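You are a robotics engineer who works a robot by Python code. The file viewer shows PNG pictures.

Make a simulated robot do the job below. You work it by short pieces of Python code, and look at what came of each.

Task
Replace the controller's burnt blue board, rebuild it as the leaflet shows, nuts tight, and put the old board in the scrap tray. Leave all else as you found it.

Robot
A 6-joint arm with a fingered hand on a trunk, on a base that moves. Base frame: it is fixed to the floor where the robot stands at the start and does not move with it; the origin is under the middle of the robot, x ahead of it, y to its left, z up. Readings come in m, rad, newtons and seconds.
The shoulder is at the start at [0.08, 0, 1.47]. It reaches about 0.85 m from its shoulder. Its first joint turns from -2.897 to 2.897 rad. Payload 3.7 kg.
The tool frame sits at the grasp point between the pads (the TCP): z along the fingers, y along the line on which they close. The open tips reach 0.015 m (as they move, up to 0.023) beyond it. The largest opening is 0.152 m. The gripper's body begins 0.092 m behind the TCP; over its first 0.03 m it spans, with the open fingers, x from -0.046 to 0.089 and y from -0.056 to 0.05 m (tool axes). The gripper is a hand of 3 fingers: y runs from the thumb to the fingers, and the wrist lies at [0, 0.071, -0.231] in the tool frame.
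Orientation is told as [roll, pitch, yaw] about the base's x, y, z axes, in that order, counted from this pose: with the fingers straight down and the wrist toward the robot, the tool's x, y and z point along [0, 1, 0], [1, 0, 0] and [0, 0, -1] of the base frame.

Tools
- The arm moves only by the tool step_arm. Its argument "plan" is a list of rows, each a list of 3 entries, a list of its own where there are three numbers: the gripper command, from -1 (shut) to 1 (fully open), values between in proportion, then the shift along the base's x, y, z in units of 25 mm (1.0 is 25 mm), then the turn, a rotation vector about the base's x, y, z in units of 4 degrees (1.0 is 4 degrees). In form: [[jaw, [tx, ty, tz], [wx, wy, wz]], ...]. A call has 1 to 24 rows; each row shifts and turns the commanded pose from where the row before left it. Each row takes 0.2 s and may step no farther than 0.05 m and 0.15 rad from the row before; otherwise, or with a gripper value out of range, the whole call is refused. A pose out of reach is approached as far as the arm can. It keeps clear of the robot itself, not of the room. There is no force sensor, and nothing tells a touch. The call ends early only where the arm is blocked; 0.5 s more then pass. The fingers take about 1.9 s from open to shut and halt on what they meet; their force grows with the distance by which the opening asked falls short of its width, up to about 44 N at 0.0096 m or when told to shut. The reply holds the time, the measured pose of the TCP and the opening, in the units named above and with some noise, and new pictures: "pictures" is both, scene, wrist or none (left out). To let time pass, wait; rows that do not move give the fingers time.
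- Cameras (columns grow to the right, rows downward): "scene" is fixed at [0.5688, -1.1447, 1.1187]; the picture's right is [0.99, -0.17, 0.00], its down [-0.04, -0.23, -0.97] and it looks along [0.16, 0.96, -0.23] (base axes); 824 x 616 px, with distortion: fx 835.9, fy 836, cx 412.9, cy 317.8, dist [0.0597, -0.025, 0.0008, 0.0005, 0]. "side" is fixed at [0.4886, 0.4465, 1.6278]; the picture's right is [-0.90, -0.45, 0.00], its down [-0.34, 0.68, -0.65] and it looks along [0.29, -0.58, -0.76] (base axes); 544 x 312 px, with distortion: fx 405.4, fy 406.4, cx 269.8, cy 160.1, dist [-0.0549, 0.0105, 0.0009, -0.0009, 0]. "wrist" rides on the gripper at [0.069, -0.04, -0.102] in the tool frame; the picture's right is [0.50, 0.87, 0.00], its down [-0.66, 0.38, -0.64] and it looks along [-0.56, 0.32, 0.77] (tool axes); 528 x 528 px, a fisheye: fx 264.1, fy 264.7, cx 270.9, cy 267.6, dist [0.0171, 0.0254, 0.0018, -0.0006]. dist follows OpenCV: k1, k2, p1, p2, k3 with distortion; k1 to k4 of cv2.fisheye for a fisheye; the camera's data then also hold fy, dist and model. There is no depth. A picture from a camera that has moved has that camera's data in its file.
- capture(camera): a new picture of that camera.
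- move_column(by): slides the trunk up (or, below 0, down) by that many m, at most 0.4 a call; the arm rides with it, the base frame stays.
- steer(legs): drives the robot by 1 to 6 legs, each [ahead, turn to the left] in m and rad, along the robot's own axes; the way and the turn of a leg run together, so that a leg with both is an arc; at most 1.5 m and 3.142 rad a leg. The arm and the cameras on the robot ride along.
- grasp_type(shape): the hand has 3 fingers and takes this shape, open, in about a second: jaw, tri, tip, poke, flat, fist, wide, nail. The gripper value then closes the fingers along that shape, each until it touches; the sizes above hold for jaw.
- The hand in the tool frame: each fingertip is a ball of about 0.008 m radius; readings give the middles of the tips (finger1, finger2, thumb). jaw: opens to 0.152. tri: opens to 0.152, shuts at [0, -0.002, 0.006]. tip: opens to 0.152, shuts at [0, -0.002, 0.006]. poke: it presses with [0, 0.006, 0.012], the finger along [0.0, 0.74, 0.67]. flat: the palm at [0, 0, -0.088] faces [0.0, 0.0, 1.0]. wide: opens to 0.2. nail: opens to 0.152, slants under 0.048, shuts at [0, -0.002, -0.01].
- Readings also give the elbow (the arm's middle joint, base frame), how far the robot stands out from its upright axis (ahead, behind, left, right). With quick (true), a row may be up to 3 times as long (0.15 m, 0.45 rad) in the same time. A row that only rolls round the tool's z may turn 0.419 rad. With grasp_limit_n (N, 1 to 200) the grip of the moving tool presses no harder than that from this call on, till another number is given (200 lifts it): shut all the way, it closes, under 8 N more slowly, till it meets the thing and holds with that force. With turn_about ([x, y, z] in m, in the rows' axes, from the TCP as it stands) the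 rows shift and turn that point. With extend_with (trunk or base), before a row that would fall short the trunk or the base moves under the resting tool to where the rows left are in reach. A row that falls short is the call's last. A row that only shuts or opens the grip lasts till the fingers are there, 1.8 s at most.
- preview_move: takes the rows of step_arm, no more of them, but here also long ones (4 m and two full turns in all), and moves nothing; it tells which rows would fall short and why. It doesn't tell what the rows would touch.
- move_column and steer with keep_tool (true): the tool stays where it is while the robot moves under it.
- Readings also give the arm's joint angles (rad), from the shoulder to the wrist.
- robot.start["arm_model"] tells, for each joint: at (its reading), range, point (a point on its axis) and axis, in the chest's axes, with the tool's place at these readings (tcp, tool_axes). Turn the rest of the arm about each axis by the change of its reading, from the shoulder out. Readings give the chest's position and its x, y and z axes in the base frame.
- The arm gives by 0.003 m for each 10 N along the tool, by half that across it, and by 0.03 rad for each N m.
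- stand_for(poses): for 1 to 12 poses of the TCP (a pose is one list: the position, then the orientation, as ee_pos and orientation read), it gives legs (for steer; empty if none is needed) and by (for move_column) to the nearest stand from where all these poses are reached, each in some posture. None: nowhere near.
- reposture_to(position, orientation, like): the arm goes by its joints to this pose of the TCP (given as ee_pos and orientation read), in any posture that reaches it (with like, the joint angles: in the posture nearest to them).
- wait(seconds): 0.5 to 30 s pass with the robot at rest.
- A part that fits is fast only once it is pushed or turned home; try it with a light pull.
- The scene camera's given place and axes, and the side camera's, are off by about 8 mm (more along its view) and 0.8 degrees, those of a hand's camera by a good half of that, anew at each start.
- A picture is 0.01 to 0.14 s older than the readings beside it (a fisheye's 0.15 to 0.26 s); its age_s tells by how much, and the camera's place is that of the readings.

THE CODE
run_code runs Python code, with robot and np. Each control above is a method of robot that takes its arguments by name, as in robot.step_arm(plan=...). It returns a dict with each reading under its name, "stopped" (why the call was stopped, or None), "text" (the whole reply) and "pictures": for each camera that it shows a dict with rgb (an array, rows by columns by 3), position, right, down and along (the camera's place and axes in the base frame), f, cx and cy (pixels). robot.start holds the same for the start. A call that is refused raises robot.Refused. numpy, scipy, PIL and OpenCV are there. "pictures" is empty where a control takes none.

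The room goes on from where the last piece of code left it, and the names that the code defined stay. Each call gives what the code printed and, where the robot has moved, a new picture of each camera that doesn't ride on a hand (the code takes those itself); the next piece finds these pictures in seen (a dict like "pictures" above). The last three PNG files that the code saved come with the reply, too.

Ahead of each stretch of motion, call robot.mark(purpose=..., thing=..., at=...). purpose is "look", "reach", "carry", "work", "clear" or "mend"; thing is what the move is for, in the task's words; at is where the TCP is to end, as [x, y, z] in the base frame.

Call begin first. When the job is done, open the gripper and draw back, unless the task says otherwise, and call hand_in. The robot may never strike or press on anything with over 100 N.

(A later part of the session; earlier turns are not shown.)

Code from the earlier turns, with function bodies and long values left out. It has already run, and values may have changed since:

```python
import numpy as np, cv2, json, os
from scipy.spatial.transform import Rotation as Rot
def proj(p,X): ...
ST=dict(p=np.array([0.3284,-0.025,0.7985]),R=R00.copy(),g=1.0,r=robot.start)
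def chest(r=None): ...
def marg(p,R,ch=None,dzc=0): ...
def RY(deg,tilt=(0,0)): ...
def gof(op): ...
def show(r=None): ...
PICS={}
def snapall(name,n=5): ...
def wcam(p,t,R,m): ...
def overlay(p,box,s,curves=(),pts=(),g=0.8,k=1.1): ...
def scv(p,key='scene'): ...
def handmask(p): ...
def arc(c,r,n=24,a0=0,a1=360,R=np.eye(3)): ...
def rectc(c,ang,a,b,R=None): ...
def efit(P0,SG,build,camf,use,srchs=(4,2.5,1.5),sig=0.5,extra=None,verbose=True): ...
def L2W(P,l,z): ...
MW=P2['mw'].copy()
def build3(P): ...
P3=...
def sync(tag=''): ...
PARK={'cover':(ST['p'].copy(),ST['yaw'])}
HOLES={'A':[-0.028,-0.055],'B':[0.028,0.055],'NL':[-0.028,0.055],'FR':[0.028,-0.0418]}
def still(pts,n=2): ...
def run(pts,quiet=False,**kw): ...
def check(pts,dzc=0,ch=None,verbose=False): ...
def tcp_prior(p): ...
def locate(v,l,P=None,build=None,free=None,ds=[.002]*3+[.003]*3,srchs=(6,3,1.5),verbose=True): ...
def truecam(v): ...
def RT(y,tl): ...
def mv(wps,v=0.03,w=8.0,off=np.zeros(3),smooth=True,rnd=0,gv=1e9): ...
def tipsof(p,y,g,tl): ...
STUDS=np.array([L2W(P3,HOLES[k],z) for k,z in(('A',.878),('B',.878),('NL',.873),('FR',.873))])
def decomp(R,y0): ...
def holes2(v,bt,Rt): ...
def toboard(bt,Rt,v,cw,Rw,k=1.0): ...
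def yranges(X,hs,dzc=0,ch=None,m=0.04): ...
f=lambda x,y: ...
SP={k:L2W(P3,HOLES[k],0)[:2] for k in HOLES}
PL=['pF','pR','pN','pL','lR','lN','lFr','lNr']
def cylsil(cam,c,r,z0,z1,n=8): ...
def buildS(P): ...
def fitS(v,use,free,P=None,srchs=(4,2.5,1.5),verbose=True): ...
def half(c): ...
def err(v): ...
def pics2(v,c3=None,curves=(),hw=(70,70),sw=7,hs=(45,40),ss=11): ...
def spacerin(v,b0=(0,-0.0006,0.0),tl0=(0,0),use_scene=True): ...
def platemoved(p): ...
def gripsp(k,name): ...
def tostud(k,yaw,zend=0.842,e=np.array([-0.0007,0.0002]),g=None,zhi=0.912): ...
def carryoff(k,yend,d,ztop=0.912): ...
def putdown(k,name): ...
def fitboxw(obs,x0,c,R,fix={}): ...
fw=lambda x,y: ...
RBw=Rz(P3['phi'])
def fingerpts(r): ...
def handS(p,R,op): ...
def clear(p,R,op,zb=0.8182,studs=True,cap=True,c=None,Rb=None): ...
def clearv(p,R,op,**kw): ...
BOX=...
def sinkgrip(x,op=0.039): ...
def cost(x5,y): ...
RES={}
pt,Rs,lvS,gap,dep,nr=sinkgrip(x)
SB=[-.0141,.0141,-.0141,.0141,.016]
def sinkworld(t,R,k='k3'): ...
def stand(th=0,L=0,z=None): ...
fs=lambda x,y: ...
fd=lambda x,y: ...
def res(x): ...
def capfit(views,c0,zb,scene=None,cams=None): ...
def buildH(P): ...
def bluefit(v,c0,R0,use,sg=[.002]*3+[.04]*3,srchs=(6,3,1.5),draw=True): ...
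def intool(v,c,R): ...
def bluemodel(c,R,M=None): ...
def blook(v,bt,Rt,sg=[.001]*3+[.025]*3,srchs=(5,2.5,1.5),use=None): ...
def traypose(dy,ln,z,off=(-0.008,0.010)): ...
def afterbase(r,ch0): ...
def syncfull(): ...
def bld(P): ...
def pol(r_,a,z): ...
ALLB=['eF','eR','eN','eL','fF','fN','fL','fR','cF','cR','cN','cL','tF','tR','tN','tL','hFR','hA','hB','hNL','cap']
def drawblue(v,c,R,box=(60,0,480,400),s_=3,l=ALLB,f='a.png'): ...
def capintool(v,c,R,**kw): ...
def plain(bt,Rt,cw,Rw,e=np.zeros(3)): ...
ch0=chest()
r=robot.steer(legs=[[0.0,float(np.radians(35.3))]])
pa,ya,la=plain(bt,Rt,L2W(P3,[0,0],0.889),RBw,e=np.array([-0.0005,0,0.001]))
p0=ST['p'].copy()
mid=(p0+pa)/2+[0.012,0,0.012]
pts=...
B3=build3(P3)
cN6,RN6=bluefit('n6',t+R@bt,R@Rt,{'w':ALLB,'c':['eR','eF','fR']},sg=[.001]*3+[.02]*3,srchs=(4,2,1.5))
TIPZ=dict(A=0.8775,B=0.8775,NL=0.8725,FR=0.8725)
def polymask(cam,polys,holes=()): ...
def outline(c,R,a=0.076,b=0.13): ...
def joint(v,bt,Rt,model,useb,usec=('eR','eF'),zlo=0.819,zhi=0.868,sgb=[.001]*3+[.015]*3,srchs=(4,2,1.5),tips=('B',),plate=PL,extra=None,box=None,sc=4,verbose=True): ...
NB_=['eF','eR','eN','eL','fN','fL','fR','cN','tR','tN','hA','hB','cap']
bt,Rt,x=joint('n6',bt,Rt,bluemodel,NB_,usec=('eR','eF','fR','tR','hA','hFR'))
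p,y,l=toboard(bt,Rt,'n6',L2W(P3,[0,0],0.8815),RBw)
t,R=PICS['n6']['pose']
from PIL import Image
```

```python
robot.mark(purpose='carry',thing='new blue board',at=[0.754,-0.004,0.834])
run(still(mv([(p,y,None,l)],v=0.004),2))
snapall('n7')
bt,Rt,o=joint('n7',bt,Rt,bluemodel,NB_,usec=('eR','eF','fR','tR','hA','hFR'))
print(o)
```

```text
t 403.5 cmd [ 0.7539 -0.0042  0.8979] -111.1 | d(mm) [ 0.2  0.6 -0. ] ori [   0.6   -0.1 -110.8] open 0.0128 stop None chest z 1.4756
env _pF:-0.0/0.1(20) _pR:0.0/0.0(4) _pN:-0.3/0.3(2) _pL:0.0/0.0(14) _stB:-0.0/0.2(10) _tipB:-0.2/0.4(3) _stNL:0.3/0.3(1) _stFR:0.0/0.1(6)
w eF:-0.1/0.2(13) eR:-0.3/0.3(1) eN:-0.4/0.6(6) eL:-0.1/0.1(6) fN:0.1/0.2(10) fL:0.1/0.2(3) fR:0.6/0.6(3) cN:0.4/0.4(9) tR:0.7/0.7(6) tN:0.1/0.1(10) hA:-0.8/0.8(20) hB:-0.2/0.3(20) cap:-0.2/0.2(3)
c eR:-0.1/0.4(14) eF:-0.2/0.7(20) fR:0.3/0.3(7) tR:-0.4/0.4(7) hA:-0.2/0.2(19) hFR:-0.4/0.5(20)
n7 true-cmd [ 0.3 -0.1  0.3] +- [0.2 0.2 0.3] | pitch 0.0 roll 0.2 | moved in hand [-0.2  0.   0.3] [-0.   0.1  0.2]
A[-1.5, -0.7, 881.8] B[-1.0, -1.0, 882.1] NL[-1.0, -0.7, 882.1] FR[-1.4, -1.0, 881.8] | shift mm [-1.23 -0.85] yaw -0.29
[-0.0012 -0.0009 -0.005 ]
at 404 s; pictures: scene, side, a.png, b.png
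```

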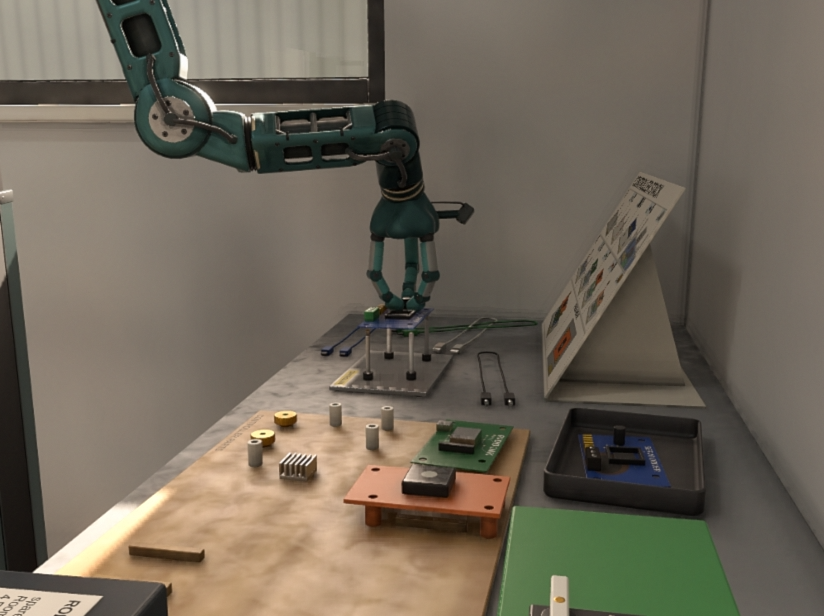

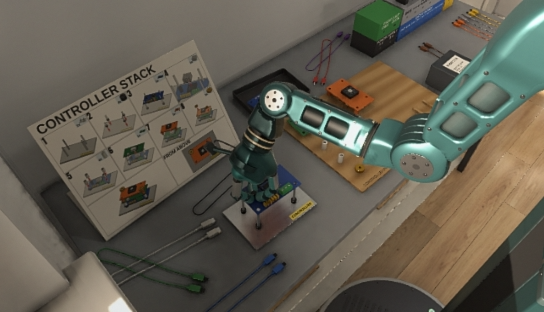

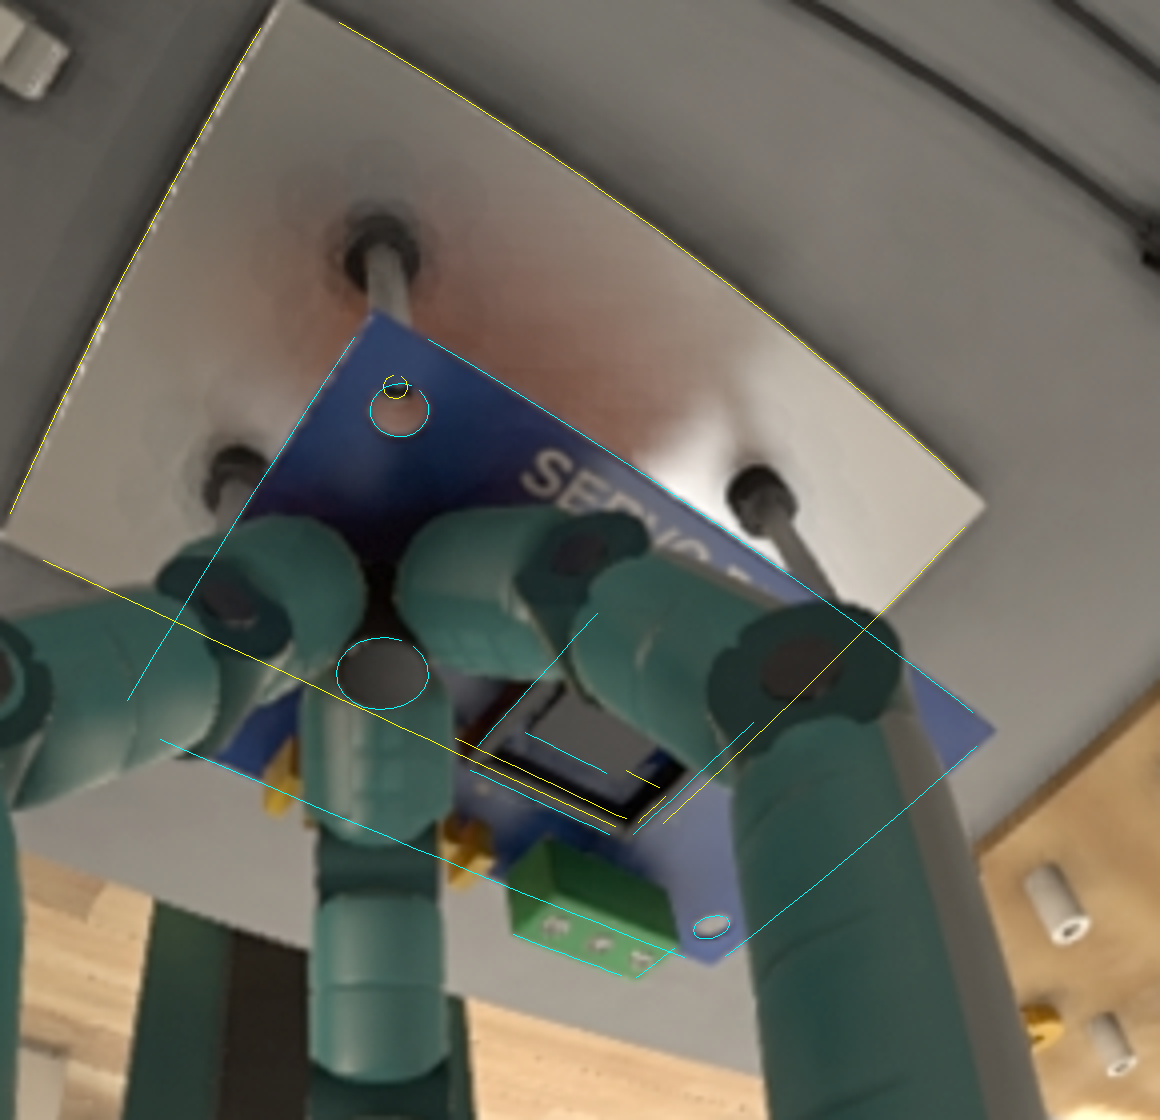

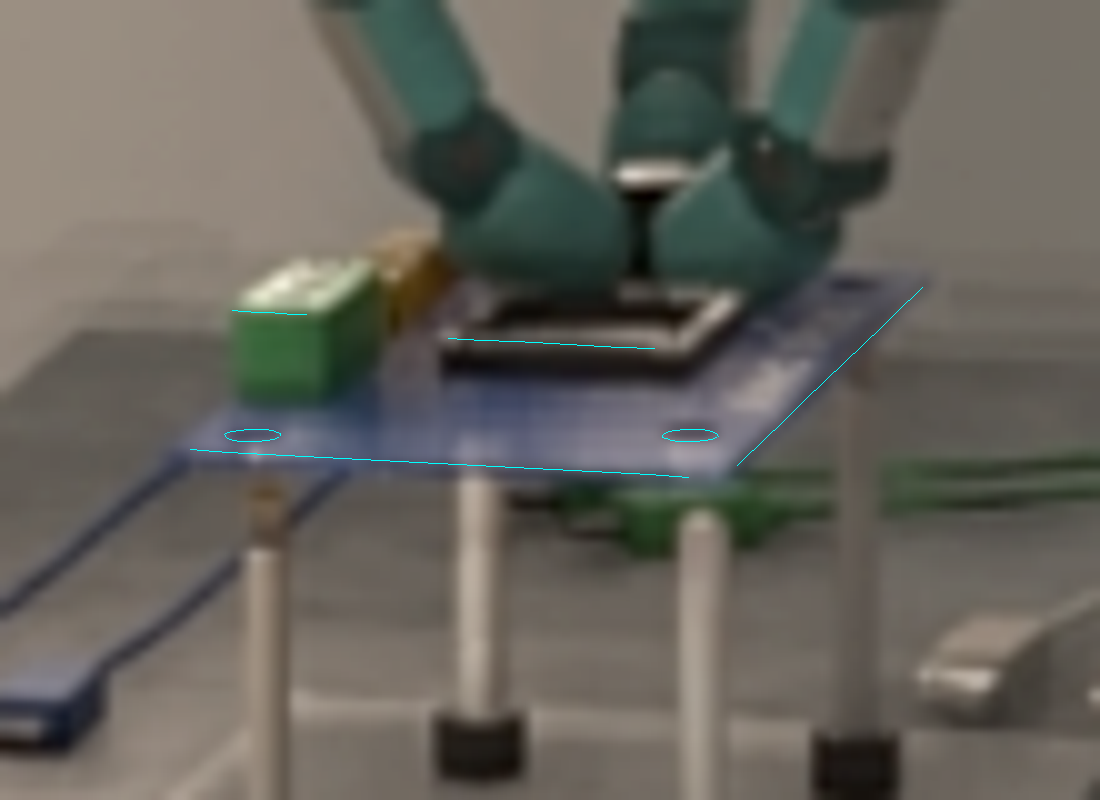

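```python
p,y,l=toboard(bt,Rt,'n7',L2W(P3,[0,0],0.8765),RBw); print(p,y,l)
pm=p.copy(); pm[2]=ST['p'][2]-0.001
run(still(mv([(pm,y,None,l,0.002),(p,y,None,l,0.002)],smooth=False),2))
snapall('n8')
bt,Rt,o=joint('n8',bt,Rt,bluemodel,NB_,usec=('eR','eF','fR','tR','hA','hFR'))
print(o)
```

```text
[ 0.7552 -0.0037  0.8923] -110.77534094196551 [-0.6521  0.1643  0.    ]
t 405.2 cmd [ 0.7552 -0.0037  0.8923] -110.8 | d(mm) [0.4 1.  0.5] ori [   0.6   -0.1 -110.8] open 0.0132 stop None chest z 1.4756
env _pF:-0.1/0.1(20) _pR:-0.0/0.0(3) _pN:-0.4/0.4(1) _pL:-0.0/0.1(14) _stB:-0.2/0.2(4) _tipB:0.8/0.8(7) _stFR:0.0/0.1(3)
w eF:0.0/0.3(13) eR:-1.1/1.1(1) eN:-0.2/0.8(8) eL:-0.0/0.2(6) fN:0.0/0.2(9) fL:0.3/0.3(3) fR:0.2/0.2(3) cN:0.2/0.5(10) tR:0.2/0.2(7) tN:-0.0/0.1(10) hA:0.2/0.5(19) hB:-0.3/0.5(18) cap:0.2/0.2(2)
c eR:0.2/0.3(14) eF:-0.3/0.5(19) fR:0.1/0.1(7) tR:-0.8/0.8(7) hA:0.4/0.6(17) hFR:-0.0/0.3(20)
n8 true-cmd [0.5 0.2 0.3] +- [0.2 0.2 0.4] | pitch 0.3 roll 0.3 | moved in hand [-0.   0.2  0.4] [ 0.1  0.2 -0.1]
A[-0.3, 0.3, 875.4] B[0.0, 0.1, 876.3] NL[0.0, 0.3, 876.0] FR[-0.3, 0.1, 875.8] | shift mm [-0.15  0.2 ] yaw -0.16
[-0.0001  0.0002 -0.0028]
at 405 s; pictures: scene, side, a.png, b.png
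```

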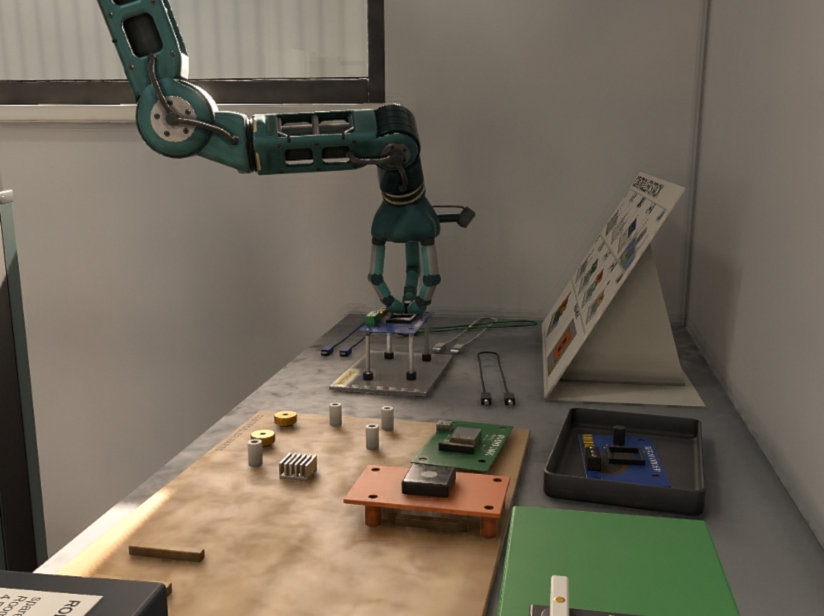

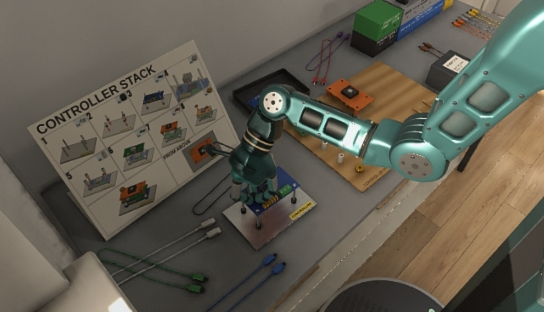

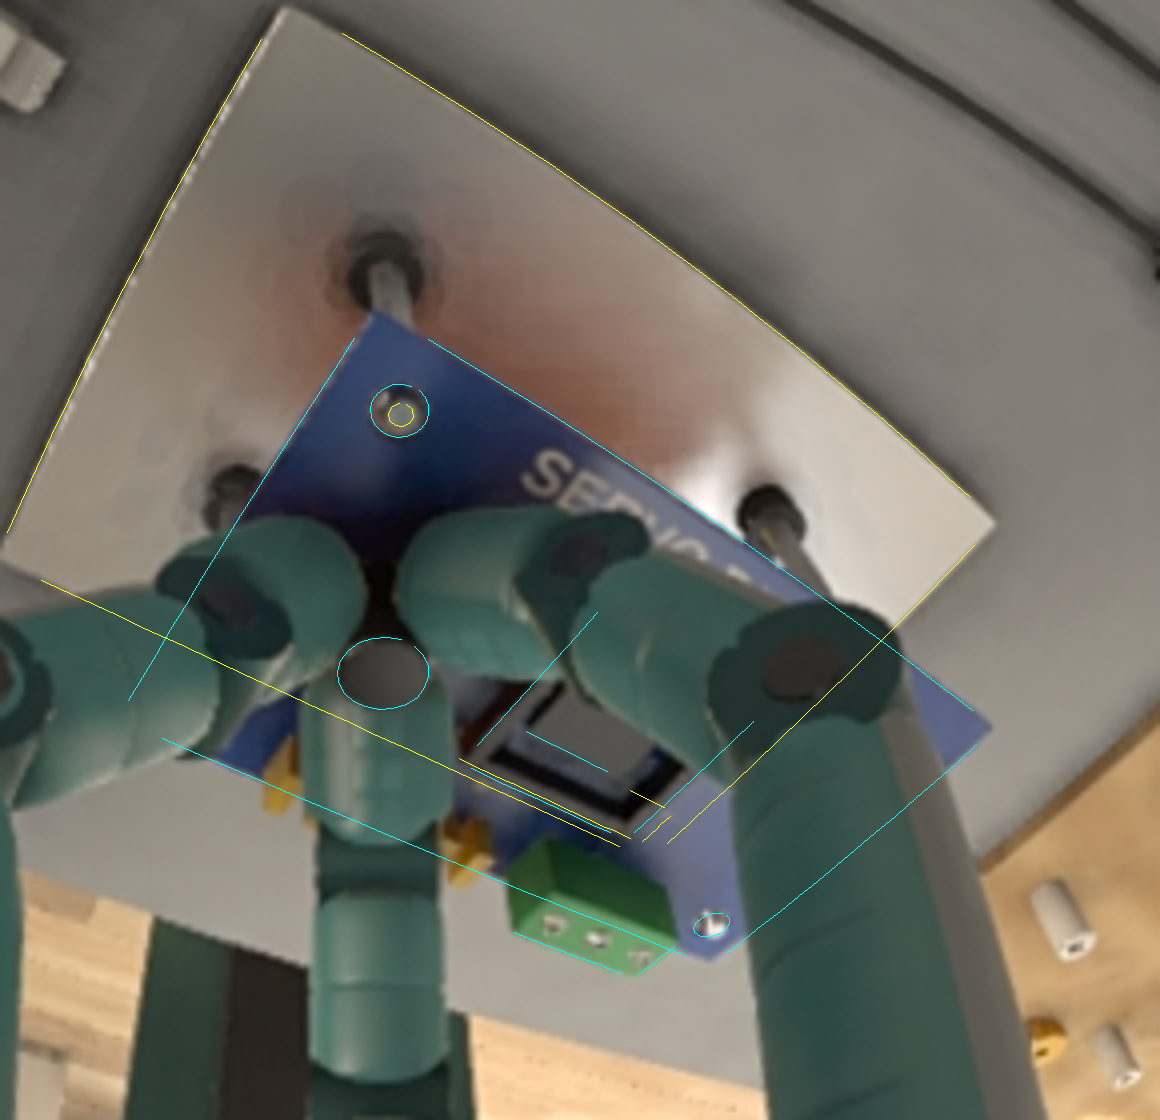

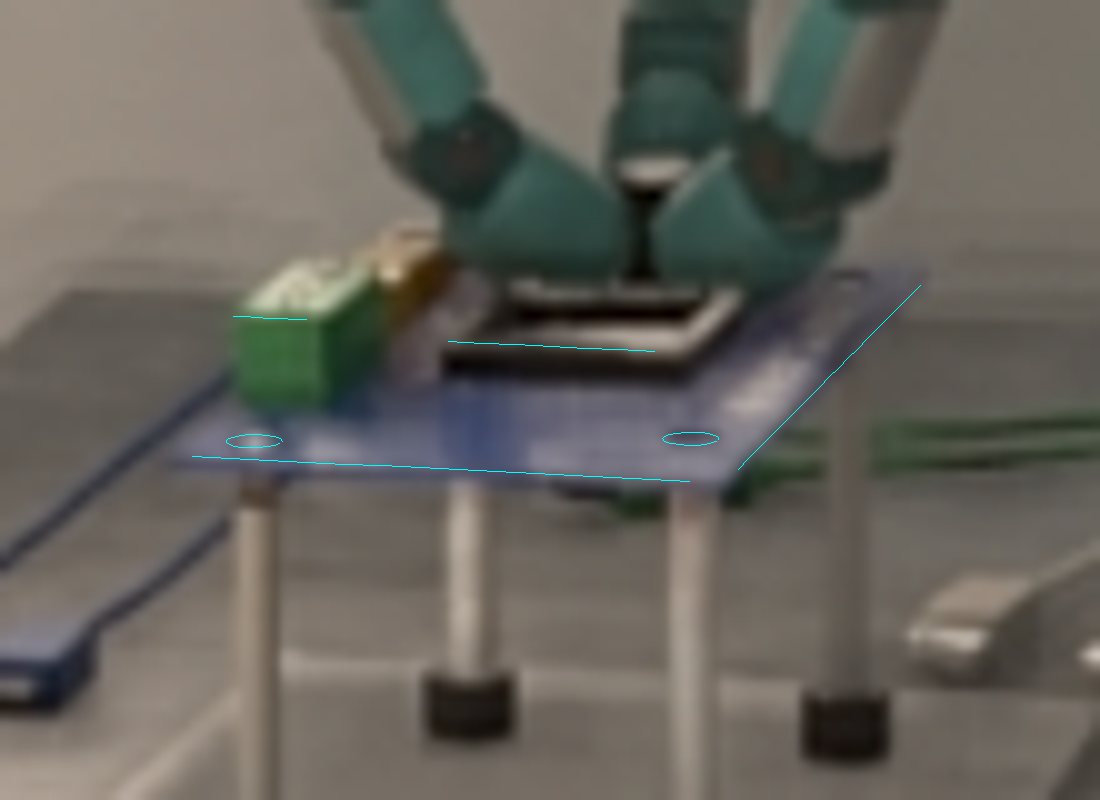

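```python
t,R=PICS['n8']['pose']
for dz in (0,-0.01,-0.02,-0.03,-0.04,-0.05,-0.058):
    c=clear(t+[0,0,dz],R,0.012,zb=0.876+dz,cap=False); c2=clear(t+[0,0,dz],R,0.021,zb=0.876+dz,cap=False); print(dz,{k:(c[k],c2[k]) for k in('A','B','NL','FR')})
p,y,l=toboard(bt,Rt,'n8',L2W(P3,[0,0],0.860),RBw,k=0.8); print(p,y,l)
run(still(mv([(p,y,None,l,0.003)]),2))
snapall('n9')
bt,Rt,o=joint('n9',bt,Rt,bluemodel,NB_,usec=('eR','eF','fR','tR','hA','hFR'),zhi=0.85)
print(o)
```

```text
0 {'A': (np.float64(74.4), np.float64(72.2)), 'B': (np.float64(10.4), np.float64(10.9)), 'NL': (np.float64(15.7), np.float64(15.5)), 'FR': (np.float64(63.3), np.float64(61.2))}
-0.01 {'A': (np.float64(71.1), np.float64(69.5)), 'B': (np.float64(9.3), np.float64(9.7)), 'NL': (np.float64(13.1), np.float64(12.8)), 'FR': (np.float64(61.4), np.float64(59.2))}
-0.02 {'A': (np.float64(67.5), np.float64(66.5)), 'B': (np.float64(9.3), np.float64(9.7)), 'NL': (np.float64(12.8), np.float64(12.8)), 'FR': (np.float64(58.6), np.float64(57.4))}
-0.03 {'A': (np.float64(63.7), np.float64(62.7)), 'B': (np.float64(9.3), np.float64(9.7)), 'NL': (np.float64(12.8), np.float64(12.8)), 'FR': (np.float64(56.1), np.float64(55.0))}
-0.04 {'A': (np.float64(61.0), np.float64(59.9)), 'B': (np.float64(9.3), np.float64(9.7)), 'NL': (np.float64(12.8), np.float64(12.8)), 'FR': (np.float64(53.4), np.float64(53.0))}
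-0.05 {'A': (np.float64(59.7), np.float64(58.6)), 'B': (np.float64(9.3), np.float64(9.7)), 'NL': (np.float64(12.8), np.float64(12.8)), 'FR': (np.float64(51.4), np.float64(50.9))}
-0.058 {'A': (np.float64(59.5), np.float64(58.2)), 'B': (np.float64(9.3), np.float64(9.7)), 'NL': (np.float64(12.8), np.float64(12.8)), 'FR': (np.float64(50.7), np.float64(50.2))}
[ 0.7554 -0.0038  0.8763] -110.64337222633218 [-0.746   0.4654  0.    ]
t 407.5 cmd [ 0.7554 -0.0038  0.8763] -110.6 | d(mm) [-1.2 -0.6 -0.9] ori [   0.3   -0.6 -110.4] open 0.0132 stop None chest z 1.4756
env _pF:0.0/0.1(20) _pR:-0.4/0.4(3) _pL:-0.0/0.1(14)
w eF:0.0/0.5(13) eR:-0.3/0.3(1) eN:-0.2/0.4(7) eL:-0.3/0.4(6) fN:0.0/0.2(10) fL:0.2/0.2(3) fR:0.0/0.0(3) cN:0.3/0.3(9) tR:0.1/0.2(6) tN:0.0/0.1(10) hA:0.2/0.4(16) hB:0.2/0.4(17) cap:-0.0/0.0(3)
c eR:0.0/0.4(14) eF:-0.4/0.8(20) fR:-0.0/0.1(7) tR:-1.1/1.2(7) hA:-0.6/0.9(20) hFR:0.3/0.4(20)
n9 true-cmd [-0.2  0.2 -0.7] +- [0.2 0.3 0.5] | pitch 0.3 roll -0.1 | moved in hand [ 0.1 -0.1 -0.1] [ 0.2  0.3 -0.1]
A[0.0, -0.3, 859.2] B[-0.6, -0.0, 859.3] NL[-0.6, -0.3, 859.1] FR[-0.0, -0.0, 859.4] | shift mm [-0.26 -0.17] yaw 0.32
[-0.0003 -0.0002  0.0056]
at 408 s; pictures: scene, side, a.png, b.png
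```

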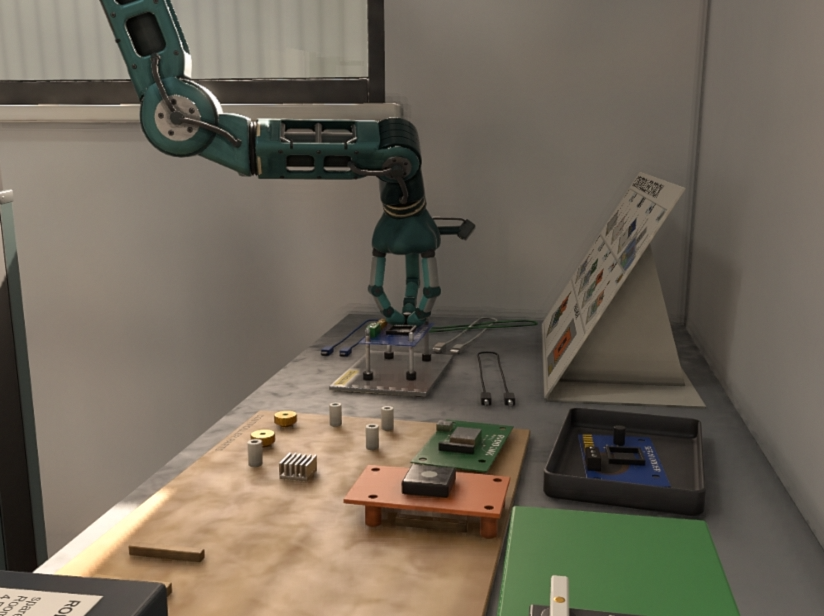

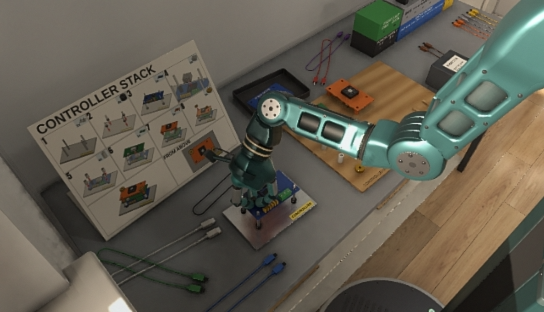

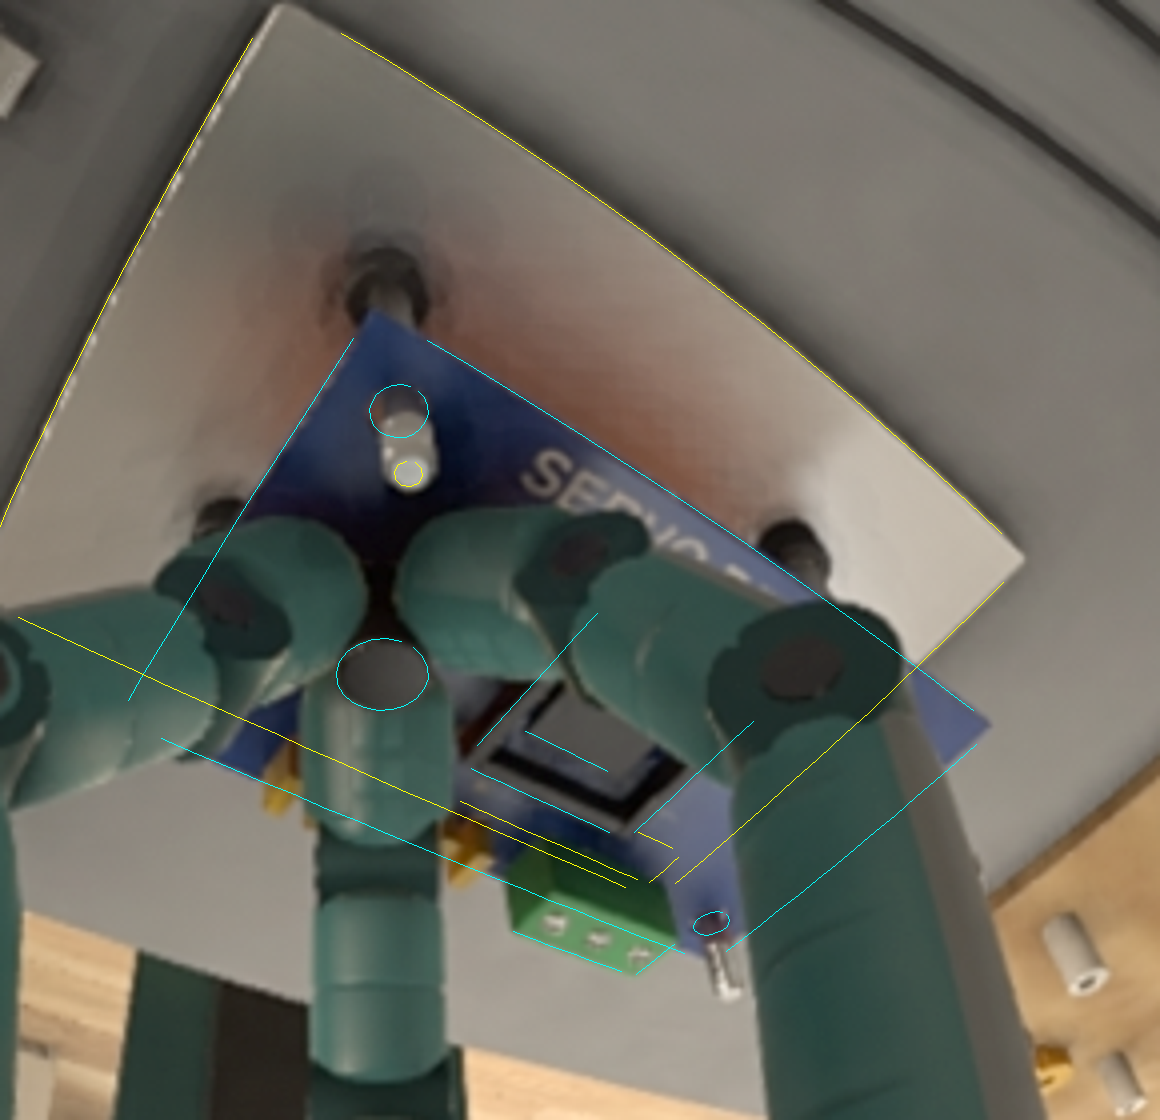

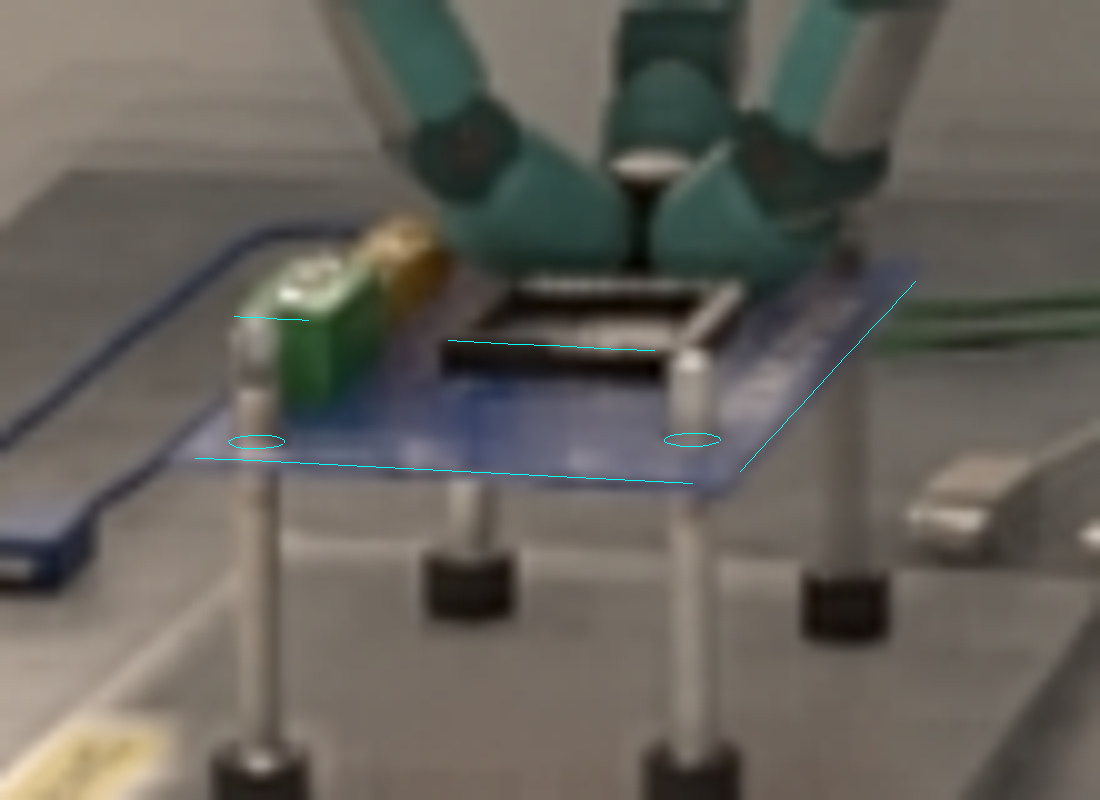

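```python
p,y,l=toboard(bt,Rt,'n9',L2W(P3,[0,0],0.8205),RBw,k=0.7); print(p,y,l)
pts=mv([(p,y,None,l,0.005)]); print(check(pts))
run(still(pts,2))
snapall('n10')
bt,Rt,o=joint('n10',bt,Rt,bluemodel,NB_,usec=('eR','eF','fR','tR','hA','hFR'),zlo=0.835,zhi=0.868)
print(o)
```

```text
[ 0.756  -0.0039  0.8373] -110.91974287132625 [-0.5713  0.6212  0.    ]
0.649
t 410.2 cmd [ 0.756  -0.0039  0.8373] -110.9 | d(mm) [ 0.   0.6 -0.8] ori [   0.1   -0.5 -111. ] open 0.0128 stop None chest z 1.4756
env _pF:-0.1/0.1(20) _pR:-0.9/0.9(2) _pN:-0.4/0.4(12) _pL:0.0/0.1(12) _lR:0.2/0.3(5) _lN:0.0/0.1(20) _lNr:0.0/0.0(5) _stA:-0.1/0.1(10) _stNL:0.0/0.2(20)
w eF:-0.3/0.6(13) eN:-0.2/0.7(8) eL:0.2/0.4(6) fN:-0.1/0.3(10) fL:0.2/0.2(3) fR:0.3/0.3(3) cN:-0.2/0.3(10) tR:0.4/0.4(7) tN:-0.0/0.1(10) hA:0.1/0.2(18) hB:0.2/0.5(15) cap:-1.0/1.0(3)
c eR:0.2/0.3(14) eF:-0.3/0.6(18) fR:-0.0/0.2(7) tR:0.8/0.9(3) hA:-0.6/0.6(20) hFR:-0.3/0.8(19)
n10 true-cmd [-0.1  0.2 -0.5] +- [0.1 0.1 0.3] | pitch 0.3 roll 0.0 | moved in hand [-0.4 -0.   0.4] [0.  0.3 0. ]
A[-1.0, 0.3, 819.9] B[-0.4, -0.0, 820.2] NL[-0.4, 0.3, 819.9] FR[-0.9, -0.0, 820.2] | shift mm [-0.66  0.12] yaw -0.32
[-0.0007  0.0001 -0.0056]
at 410 s; pictures: scene, side, a.png, b.png
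```

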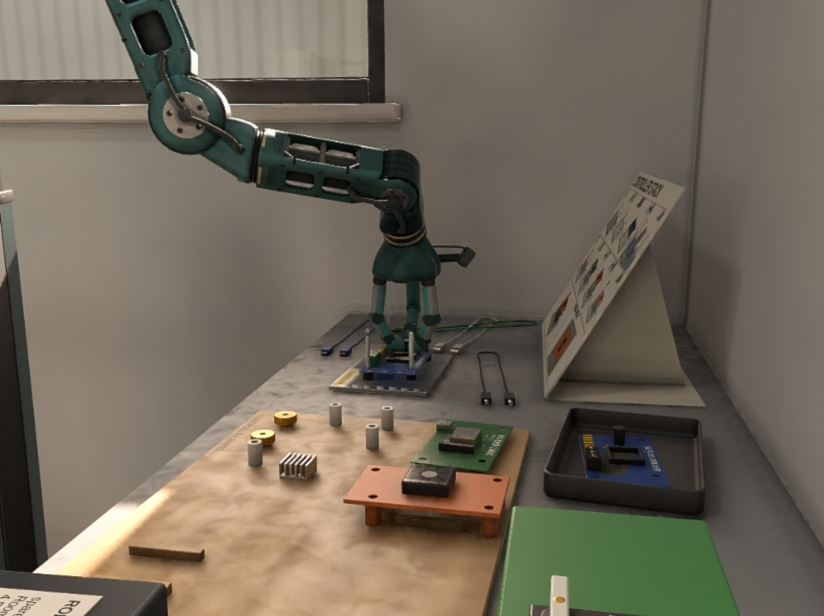

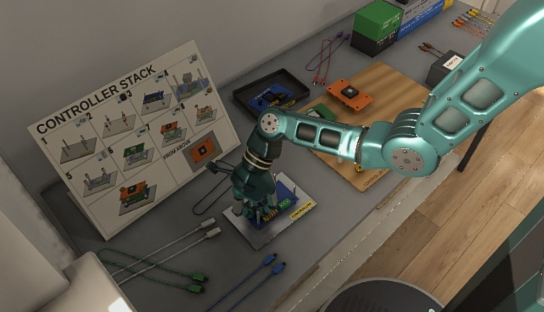

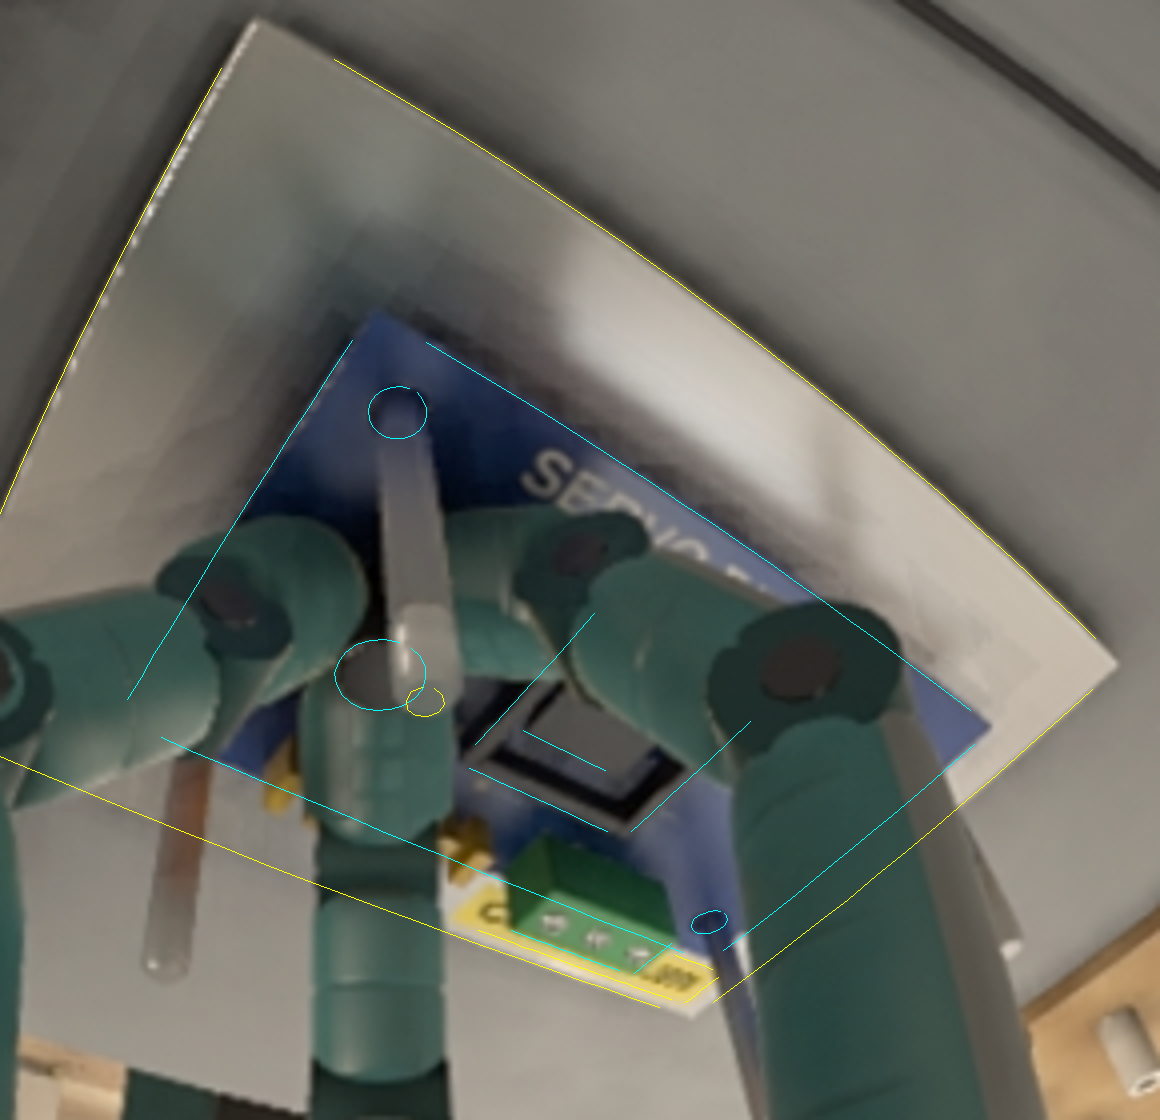

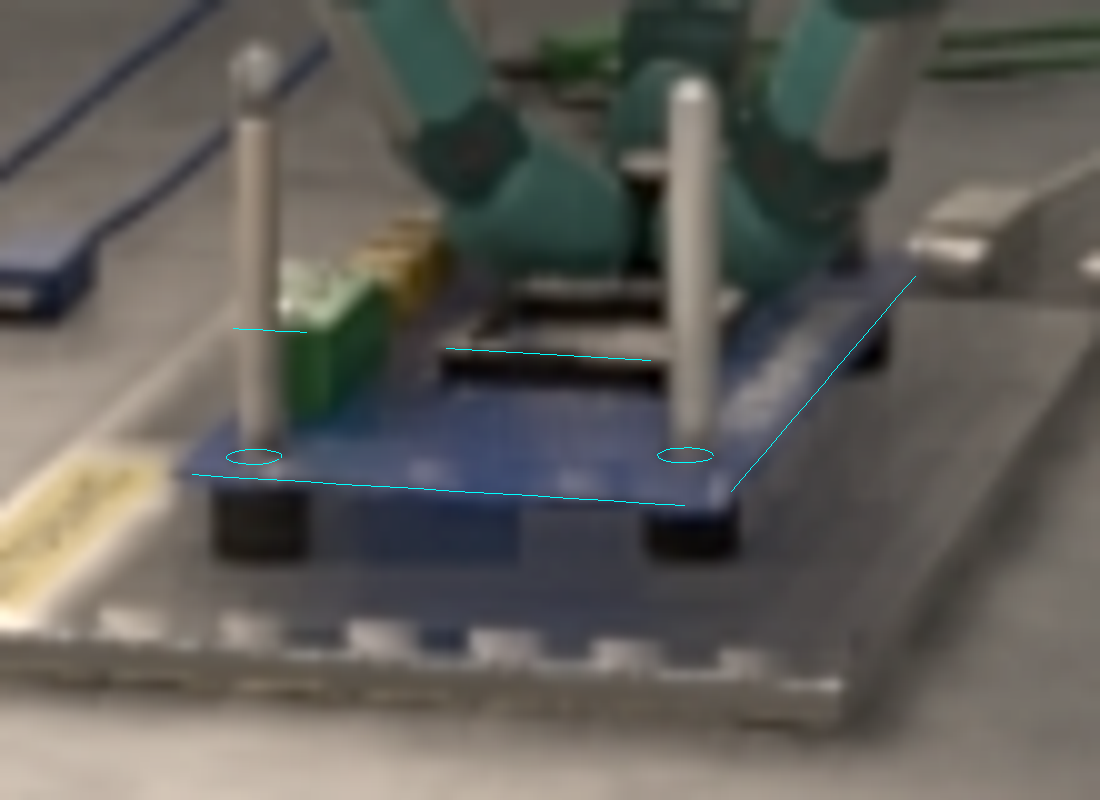

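```python
p=ST['p']+RBw@np.array([0.0005,0,-0.0024])
run(mv([(p,ST['yaw']+0.2,None,None,0.0013)],smooth=False))
robot.mark(purpose='clear',thing='new blue board',at=[float(p[0]),float(p[1]),0.92])
run(still([(ST['p'],ST['yaw'],gof(0.021),ST['tilt'])],2))
snapall('n11')
print(RES.keys() if hasattr(RES,'keys') else RES); print(RES[164]); print(lvS, PARK['sink'], SB)
Image.fromarray(PICS['n11']['rgb']).resize((1056,1056)).save('a.png')
```

```text
t 411.1 cmd [ 0.7564 -0.0041  0.8349] -110.7 | d(mm) [-0.4  0.9  0.1] ori [   0.1   -0.5 -111. ] open 0.0124 stop None chest z 1.4756
t 412.5 cmd [ 0.7564 -0.0041  0.8349] -110.7 | d(mm) [-0.4  0.8  0.2] ori [   0.1   -0.6 -111. ] open 0.0197 stop None chest z 1.4756
dict_keys([150, 154, 157.4, 161, 164, 167, 170, 172])
[  1.6803   1.8046   2.2049 164.       0.1893   5.5329]
[2.3001 5.0357 0.    ] (array([ 0.5908, -0.3906,  0.8258]), 74.0, array([ 5.0357, -2.3001,  0.    ])) [-0.0141, 0.0141, -0.0141, 0.0141, 0.016]
at 413 s; pictures: scene, side, a.png
```

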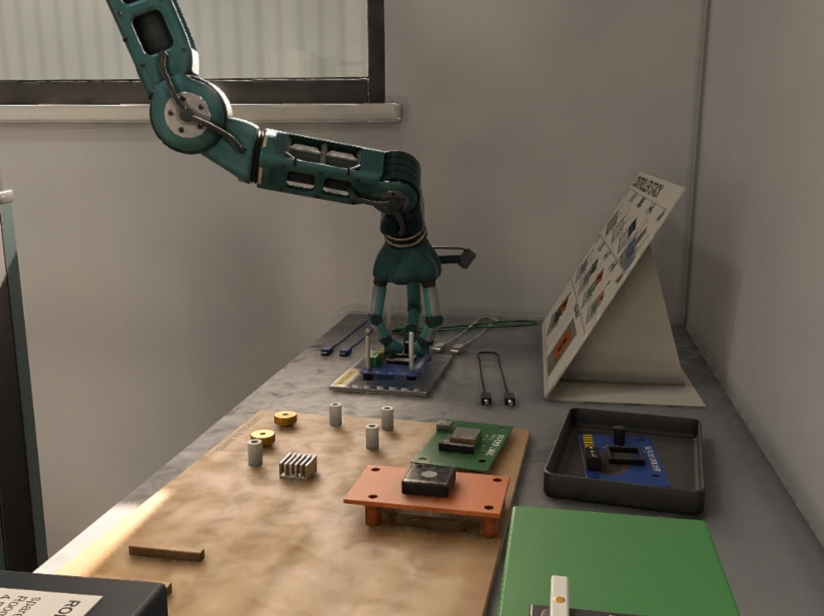

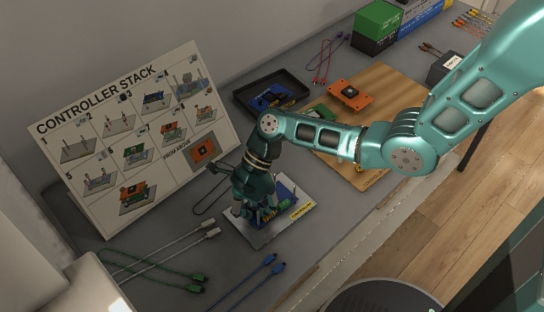

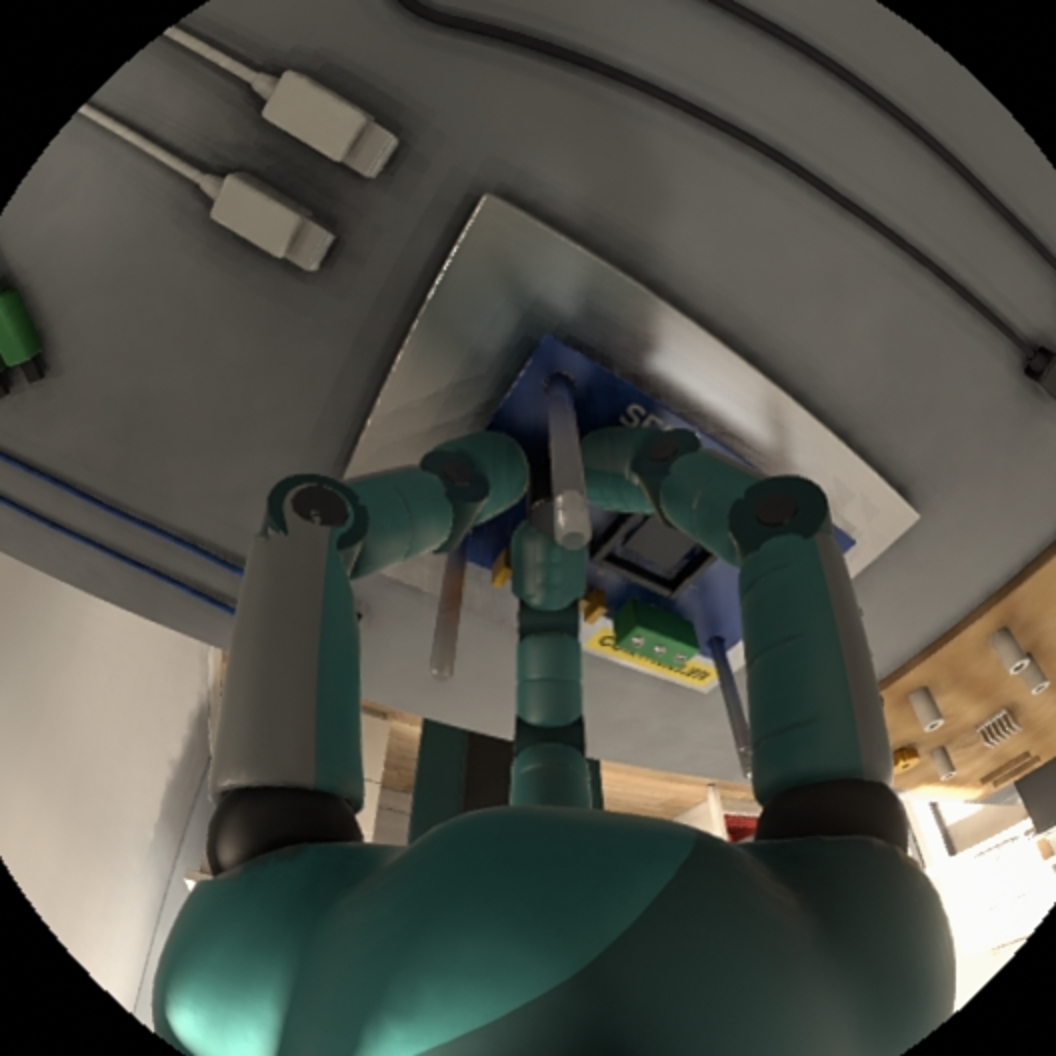

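```python
print(BOX)
pt,R,lv,gap,dep,ang=sinkgrip(RES[164]); print(pt,lv,gap,dep,ang)
for op in (0.033,0.040): print(op,clear(pt,R,op))
for y in (-76,-80,-84):
    print(y,[round(marg(pt+[0,0,h],RT(y,lvS))[1],3) for h in (0,0.03,0.06,0.08)])
cS=L2W(P3,[.0036,.0007],0.8355)
for y in (-172.6,-168,-165,-160,-155,-150,-145,-142.6,-130,-120,-112.6,-100,-90,-82.6):
    for z in (0.8395,):
        p=np.r_[cS[:2],z]
        print(y,round(marg(p,RY(y))[1],3),{k:float(v) for k,v in clear(p,RY(y),0.038).items()})
print(np.round(np.array(PICS['k3']['r']['fingertips'])*1000,1),PICS['k3']['r']['opening'])
```

```text
{'term': (-0.037, -0.024, -0.0365, -0.0065, 0.012), 'pins': (-0.0353, -0.026, 0.002, 0.0415, 0.008), 'frame': (-0.0137, 0.0207, -0.0167, 0.0177, 0.0055), 'board': (-0.038, 0.038, -0.065, 0.065, 0.0)}
[ 0.7398 -0.0415  0.8393] [2.3001 5.0357 0.    ] [2.0325 1.9775 3.1719] [1.2347 0.5516 4.8284] [-90.    114.463   0.   ]
0.033 {'term': np.float64(4.1), 'pins': np.float64(2.4), 'frame': np.float64(0.5), 'board': np.float64(0.9), 'cap': np.float64(8.3), 'A': np.float64(1.2), 'B': np.float64(36.3), 'NL': np.float64(1.9), 'FR': np.float64(27.6)}
0.04 {'term': np.float64(2.8), 'pins': np.float64(0.7), 'frame': np.float64(2.9), 'board': np.float64(0.6), 'cap': np.float64(8.7), 'A': np.float64(0.4), 'B': np.float64(36.3), 'NL': np.float64(0.5), 'FR': np.float64(27.9)}
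-76 [np.float64(0.288), np.float64(0.22), np.float64(0.118), np.float64(0.057)]
-80 [np.float64(0.323), np.float64(0.25), np.float64(0.151), np.float64(0.091)]
-84 [np.float64(0.358), np.float64(0.282), np.float64(0.185), np.float64(0.126)]
-172.6 0.053 {'term': 11.5, 'pins': -3.6, 'frame': 1.7, 'board': 3.8, 'cap': 19.4, 'A': 18.6, 'B': 21.8, 'NL': 18.4, 'FR': 11.4}
-168 0.192 {'term': 9.5, 'pins': -4.0, 'frame': 1.2, 'board': 3.8, 'cap': 17.2, 'A': 23.0, 'B': 17.9, 'NL': 22.5, 'FR': 7.9}
-165 0.28 {'term': 8.1, 'pins': -4.1, 'frame': 1.0, 'board': 3.8, 'cap': 15.8, 'A': 25.7, 'B': 15.2, 'NL': 25.2, 'FR': 5.6}
-160 0.419 {'term': 5.8, 'pins': -4.2, 'frame': 1.3, 'board': 3.8, 'cap': 13.2, 'A': 30.0, 'B': 10.5, 'NL': 29.4, 'FR': 1.6}
-155 0.55 {'term': 3.2, 'pins': -4.2, 'frame': 1.2, 'board': 3.8, 'cap': 10.5, 'A': 34.0, 'B': 5.8, 'NL': 33.2, 'FR': -2.6}
-150 0.671 {'term': 0.6, 'pins': -4.2, 'frame': 1.0, 'board': 3.8, 'cap': 7.9, 'A': 37.2, 'B': 1.1, 'NL': 36.3, 'FR': -6.8}
-145 0.783 {'term': -2.0, 'pins': -4.2, 'frame': 1.5, 'board': 3.8, 'cap': 5.1, 'A': 40.3, 'B': -3.3, 'NL': 39.4, 'FR': -8.0}
-142.6 0.833 {'term': -3.3, 'pins': -4.2, 'frame': 1.7, 'board': 3.8, 'cap': 3.7, 'A': 41.7, 'B': -4.9, 'NL': 40.8, 'FR': -8.0}
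-130 0.887 {'term': -7.0, 'pins': -1.8, 'frame': 1.1, 'board': 3.8, 'cap': -3.9, 'A': 34.5, 'B': -4.3, 'NL': 33.4, 'FR': -2.2}
-120 0.777 {'term': -7.0, 'pins': 3.0, 'frame': 0.8, 'board': 3.8, 'cap': -6.1, 'A': 26.3, 'B': 4.4, 'NL': 25.4, 'FR': 6.0}
-112.6 0.697 {'term': -7.0, 'pins': 6.7, 'frame': 1.7, 'board': 3.8, 'cap': -6.0, 'A': 19.5, 'B': 11.4, 'NL': 18.8, 'FR': 11.6}
-100 0.568 {'term': -3.9, 'pins': 12.9, 'frame': 1.0, 'board': 3.8, 'cap': -6.0, 'A': 7.1, 'B': 22.7, 'NL': 7.5, 'FR': 19.8}
-90 0.474 {'term': -1.3, 'pins': 8.1, 'frame': 0.7, 'board': 3.8, 'cap': -0.8, 'A': -2.1, 'B': 30.2, 'NL': 0.3, 'FR': 25.5}
-82.6 0.411 {'term': 1.7, 'pins': 4.9, 'frame': 1.6, 'board': 3.8, 'cap': 3.7, 'A': -2.0, 'B': 34.8, 'NL': -0.7, 'FR': 29.3}
[[ 25.3  13.5   5.7]
 [-25.3  13.9   5.6]
 [  0.4 -28.4   6.4]] 0.0405
at 413 s; pictures: none, as the robot has not moved
```

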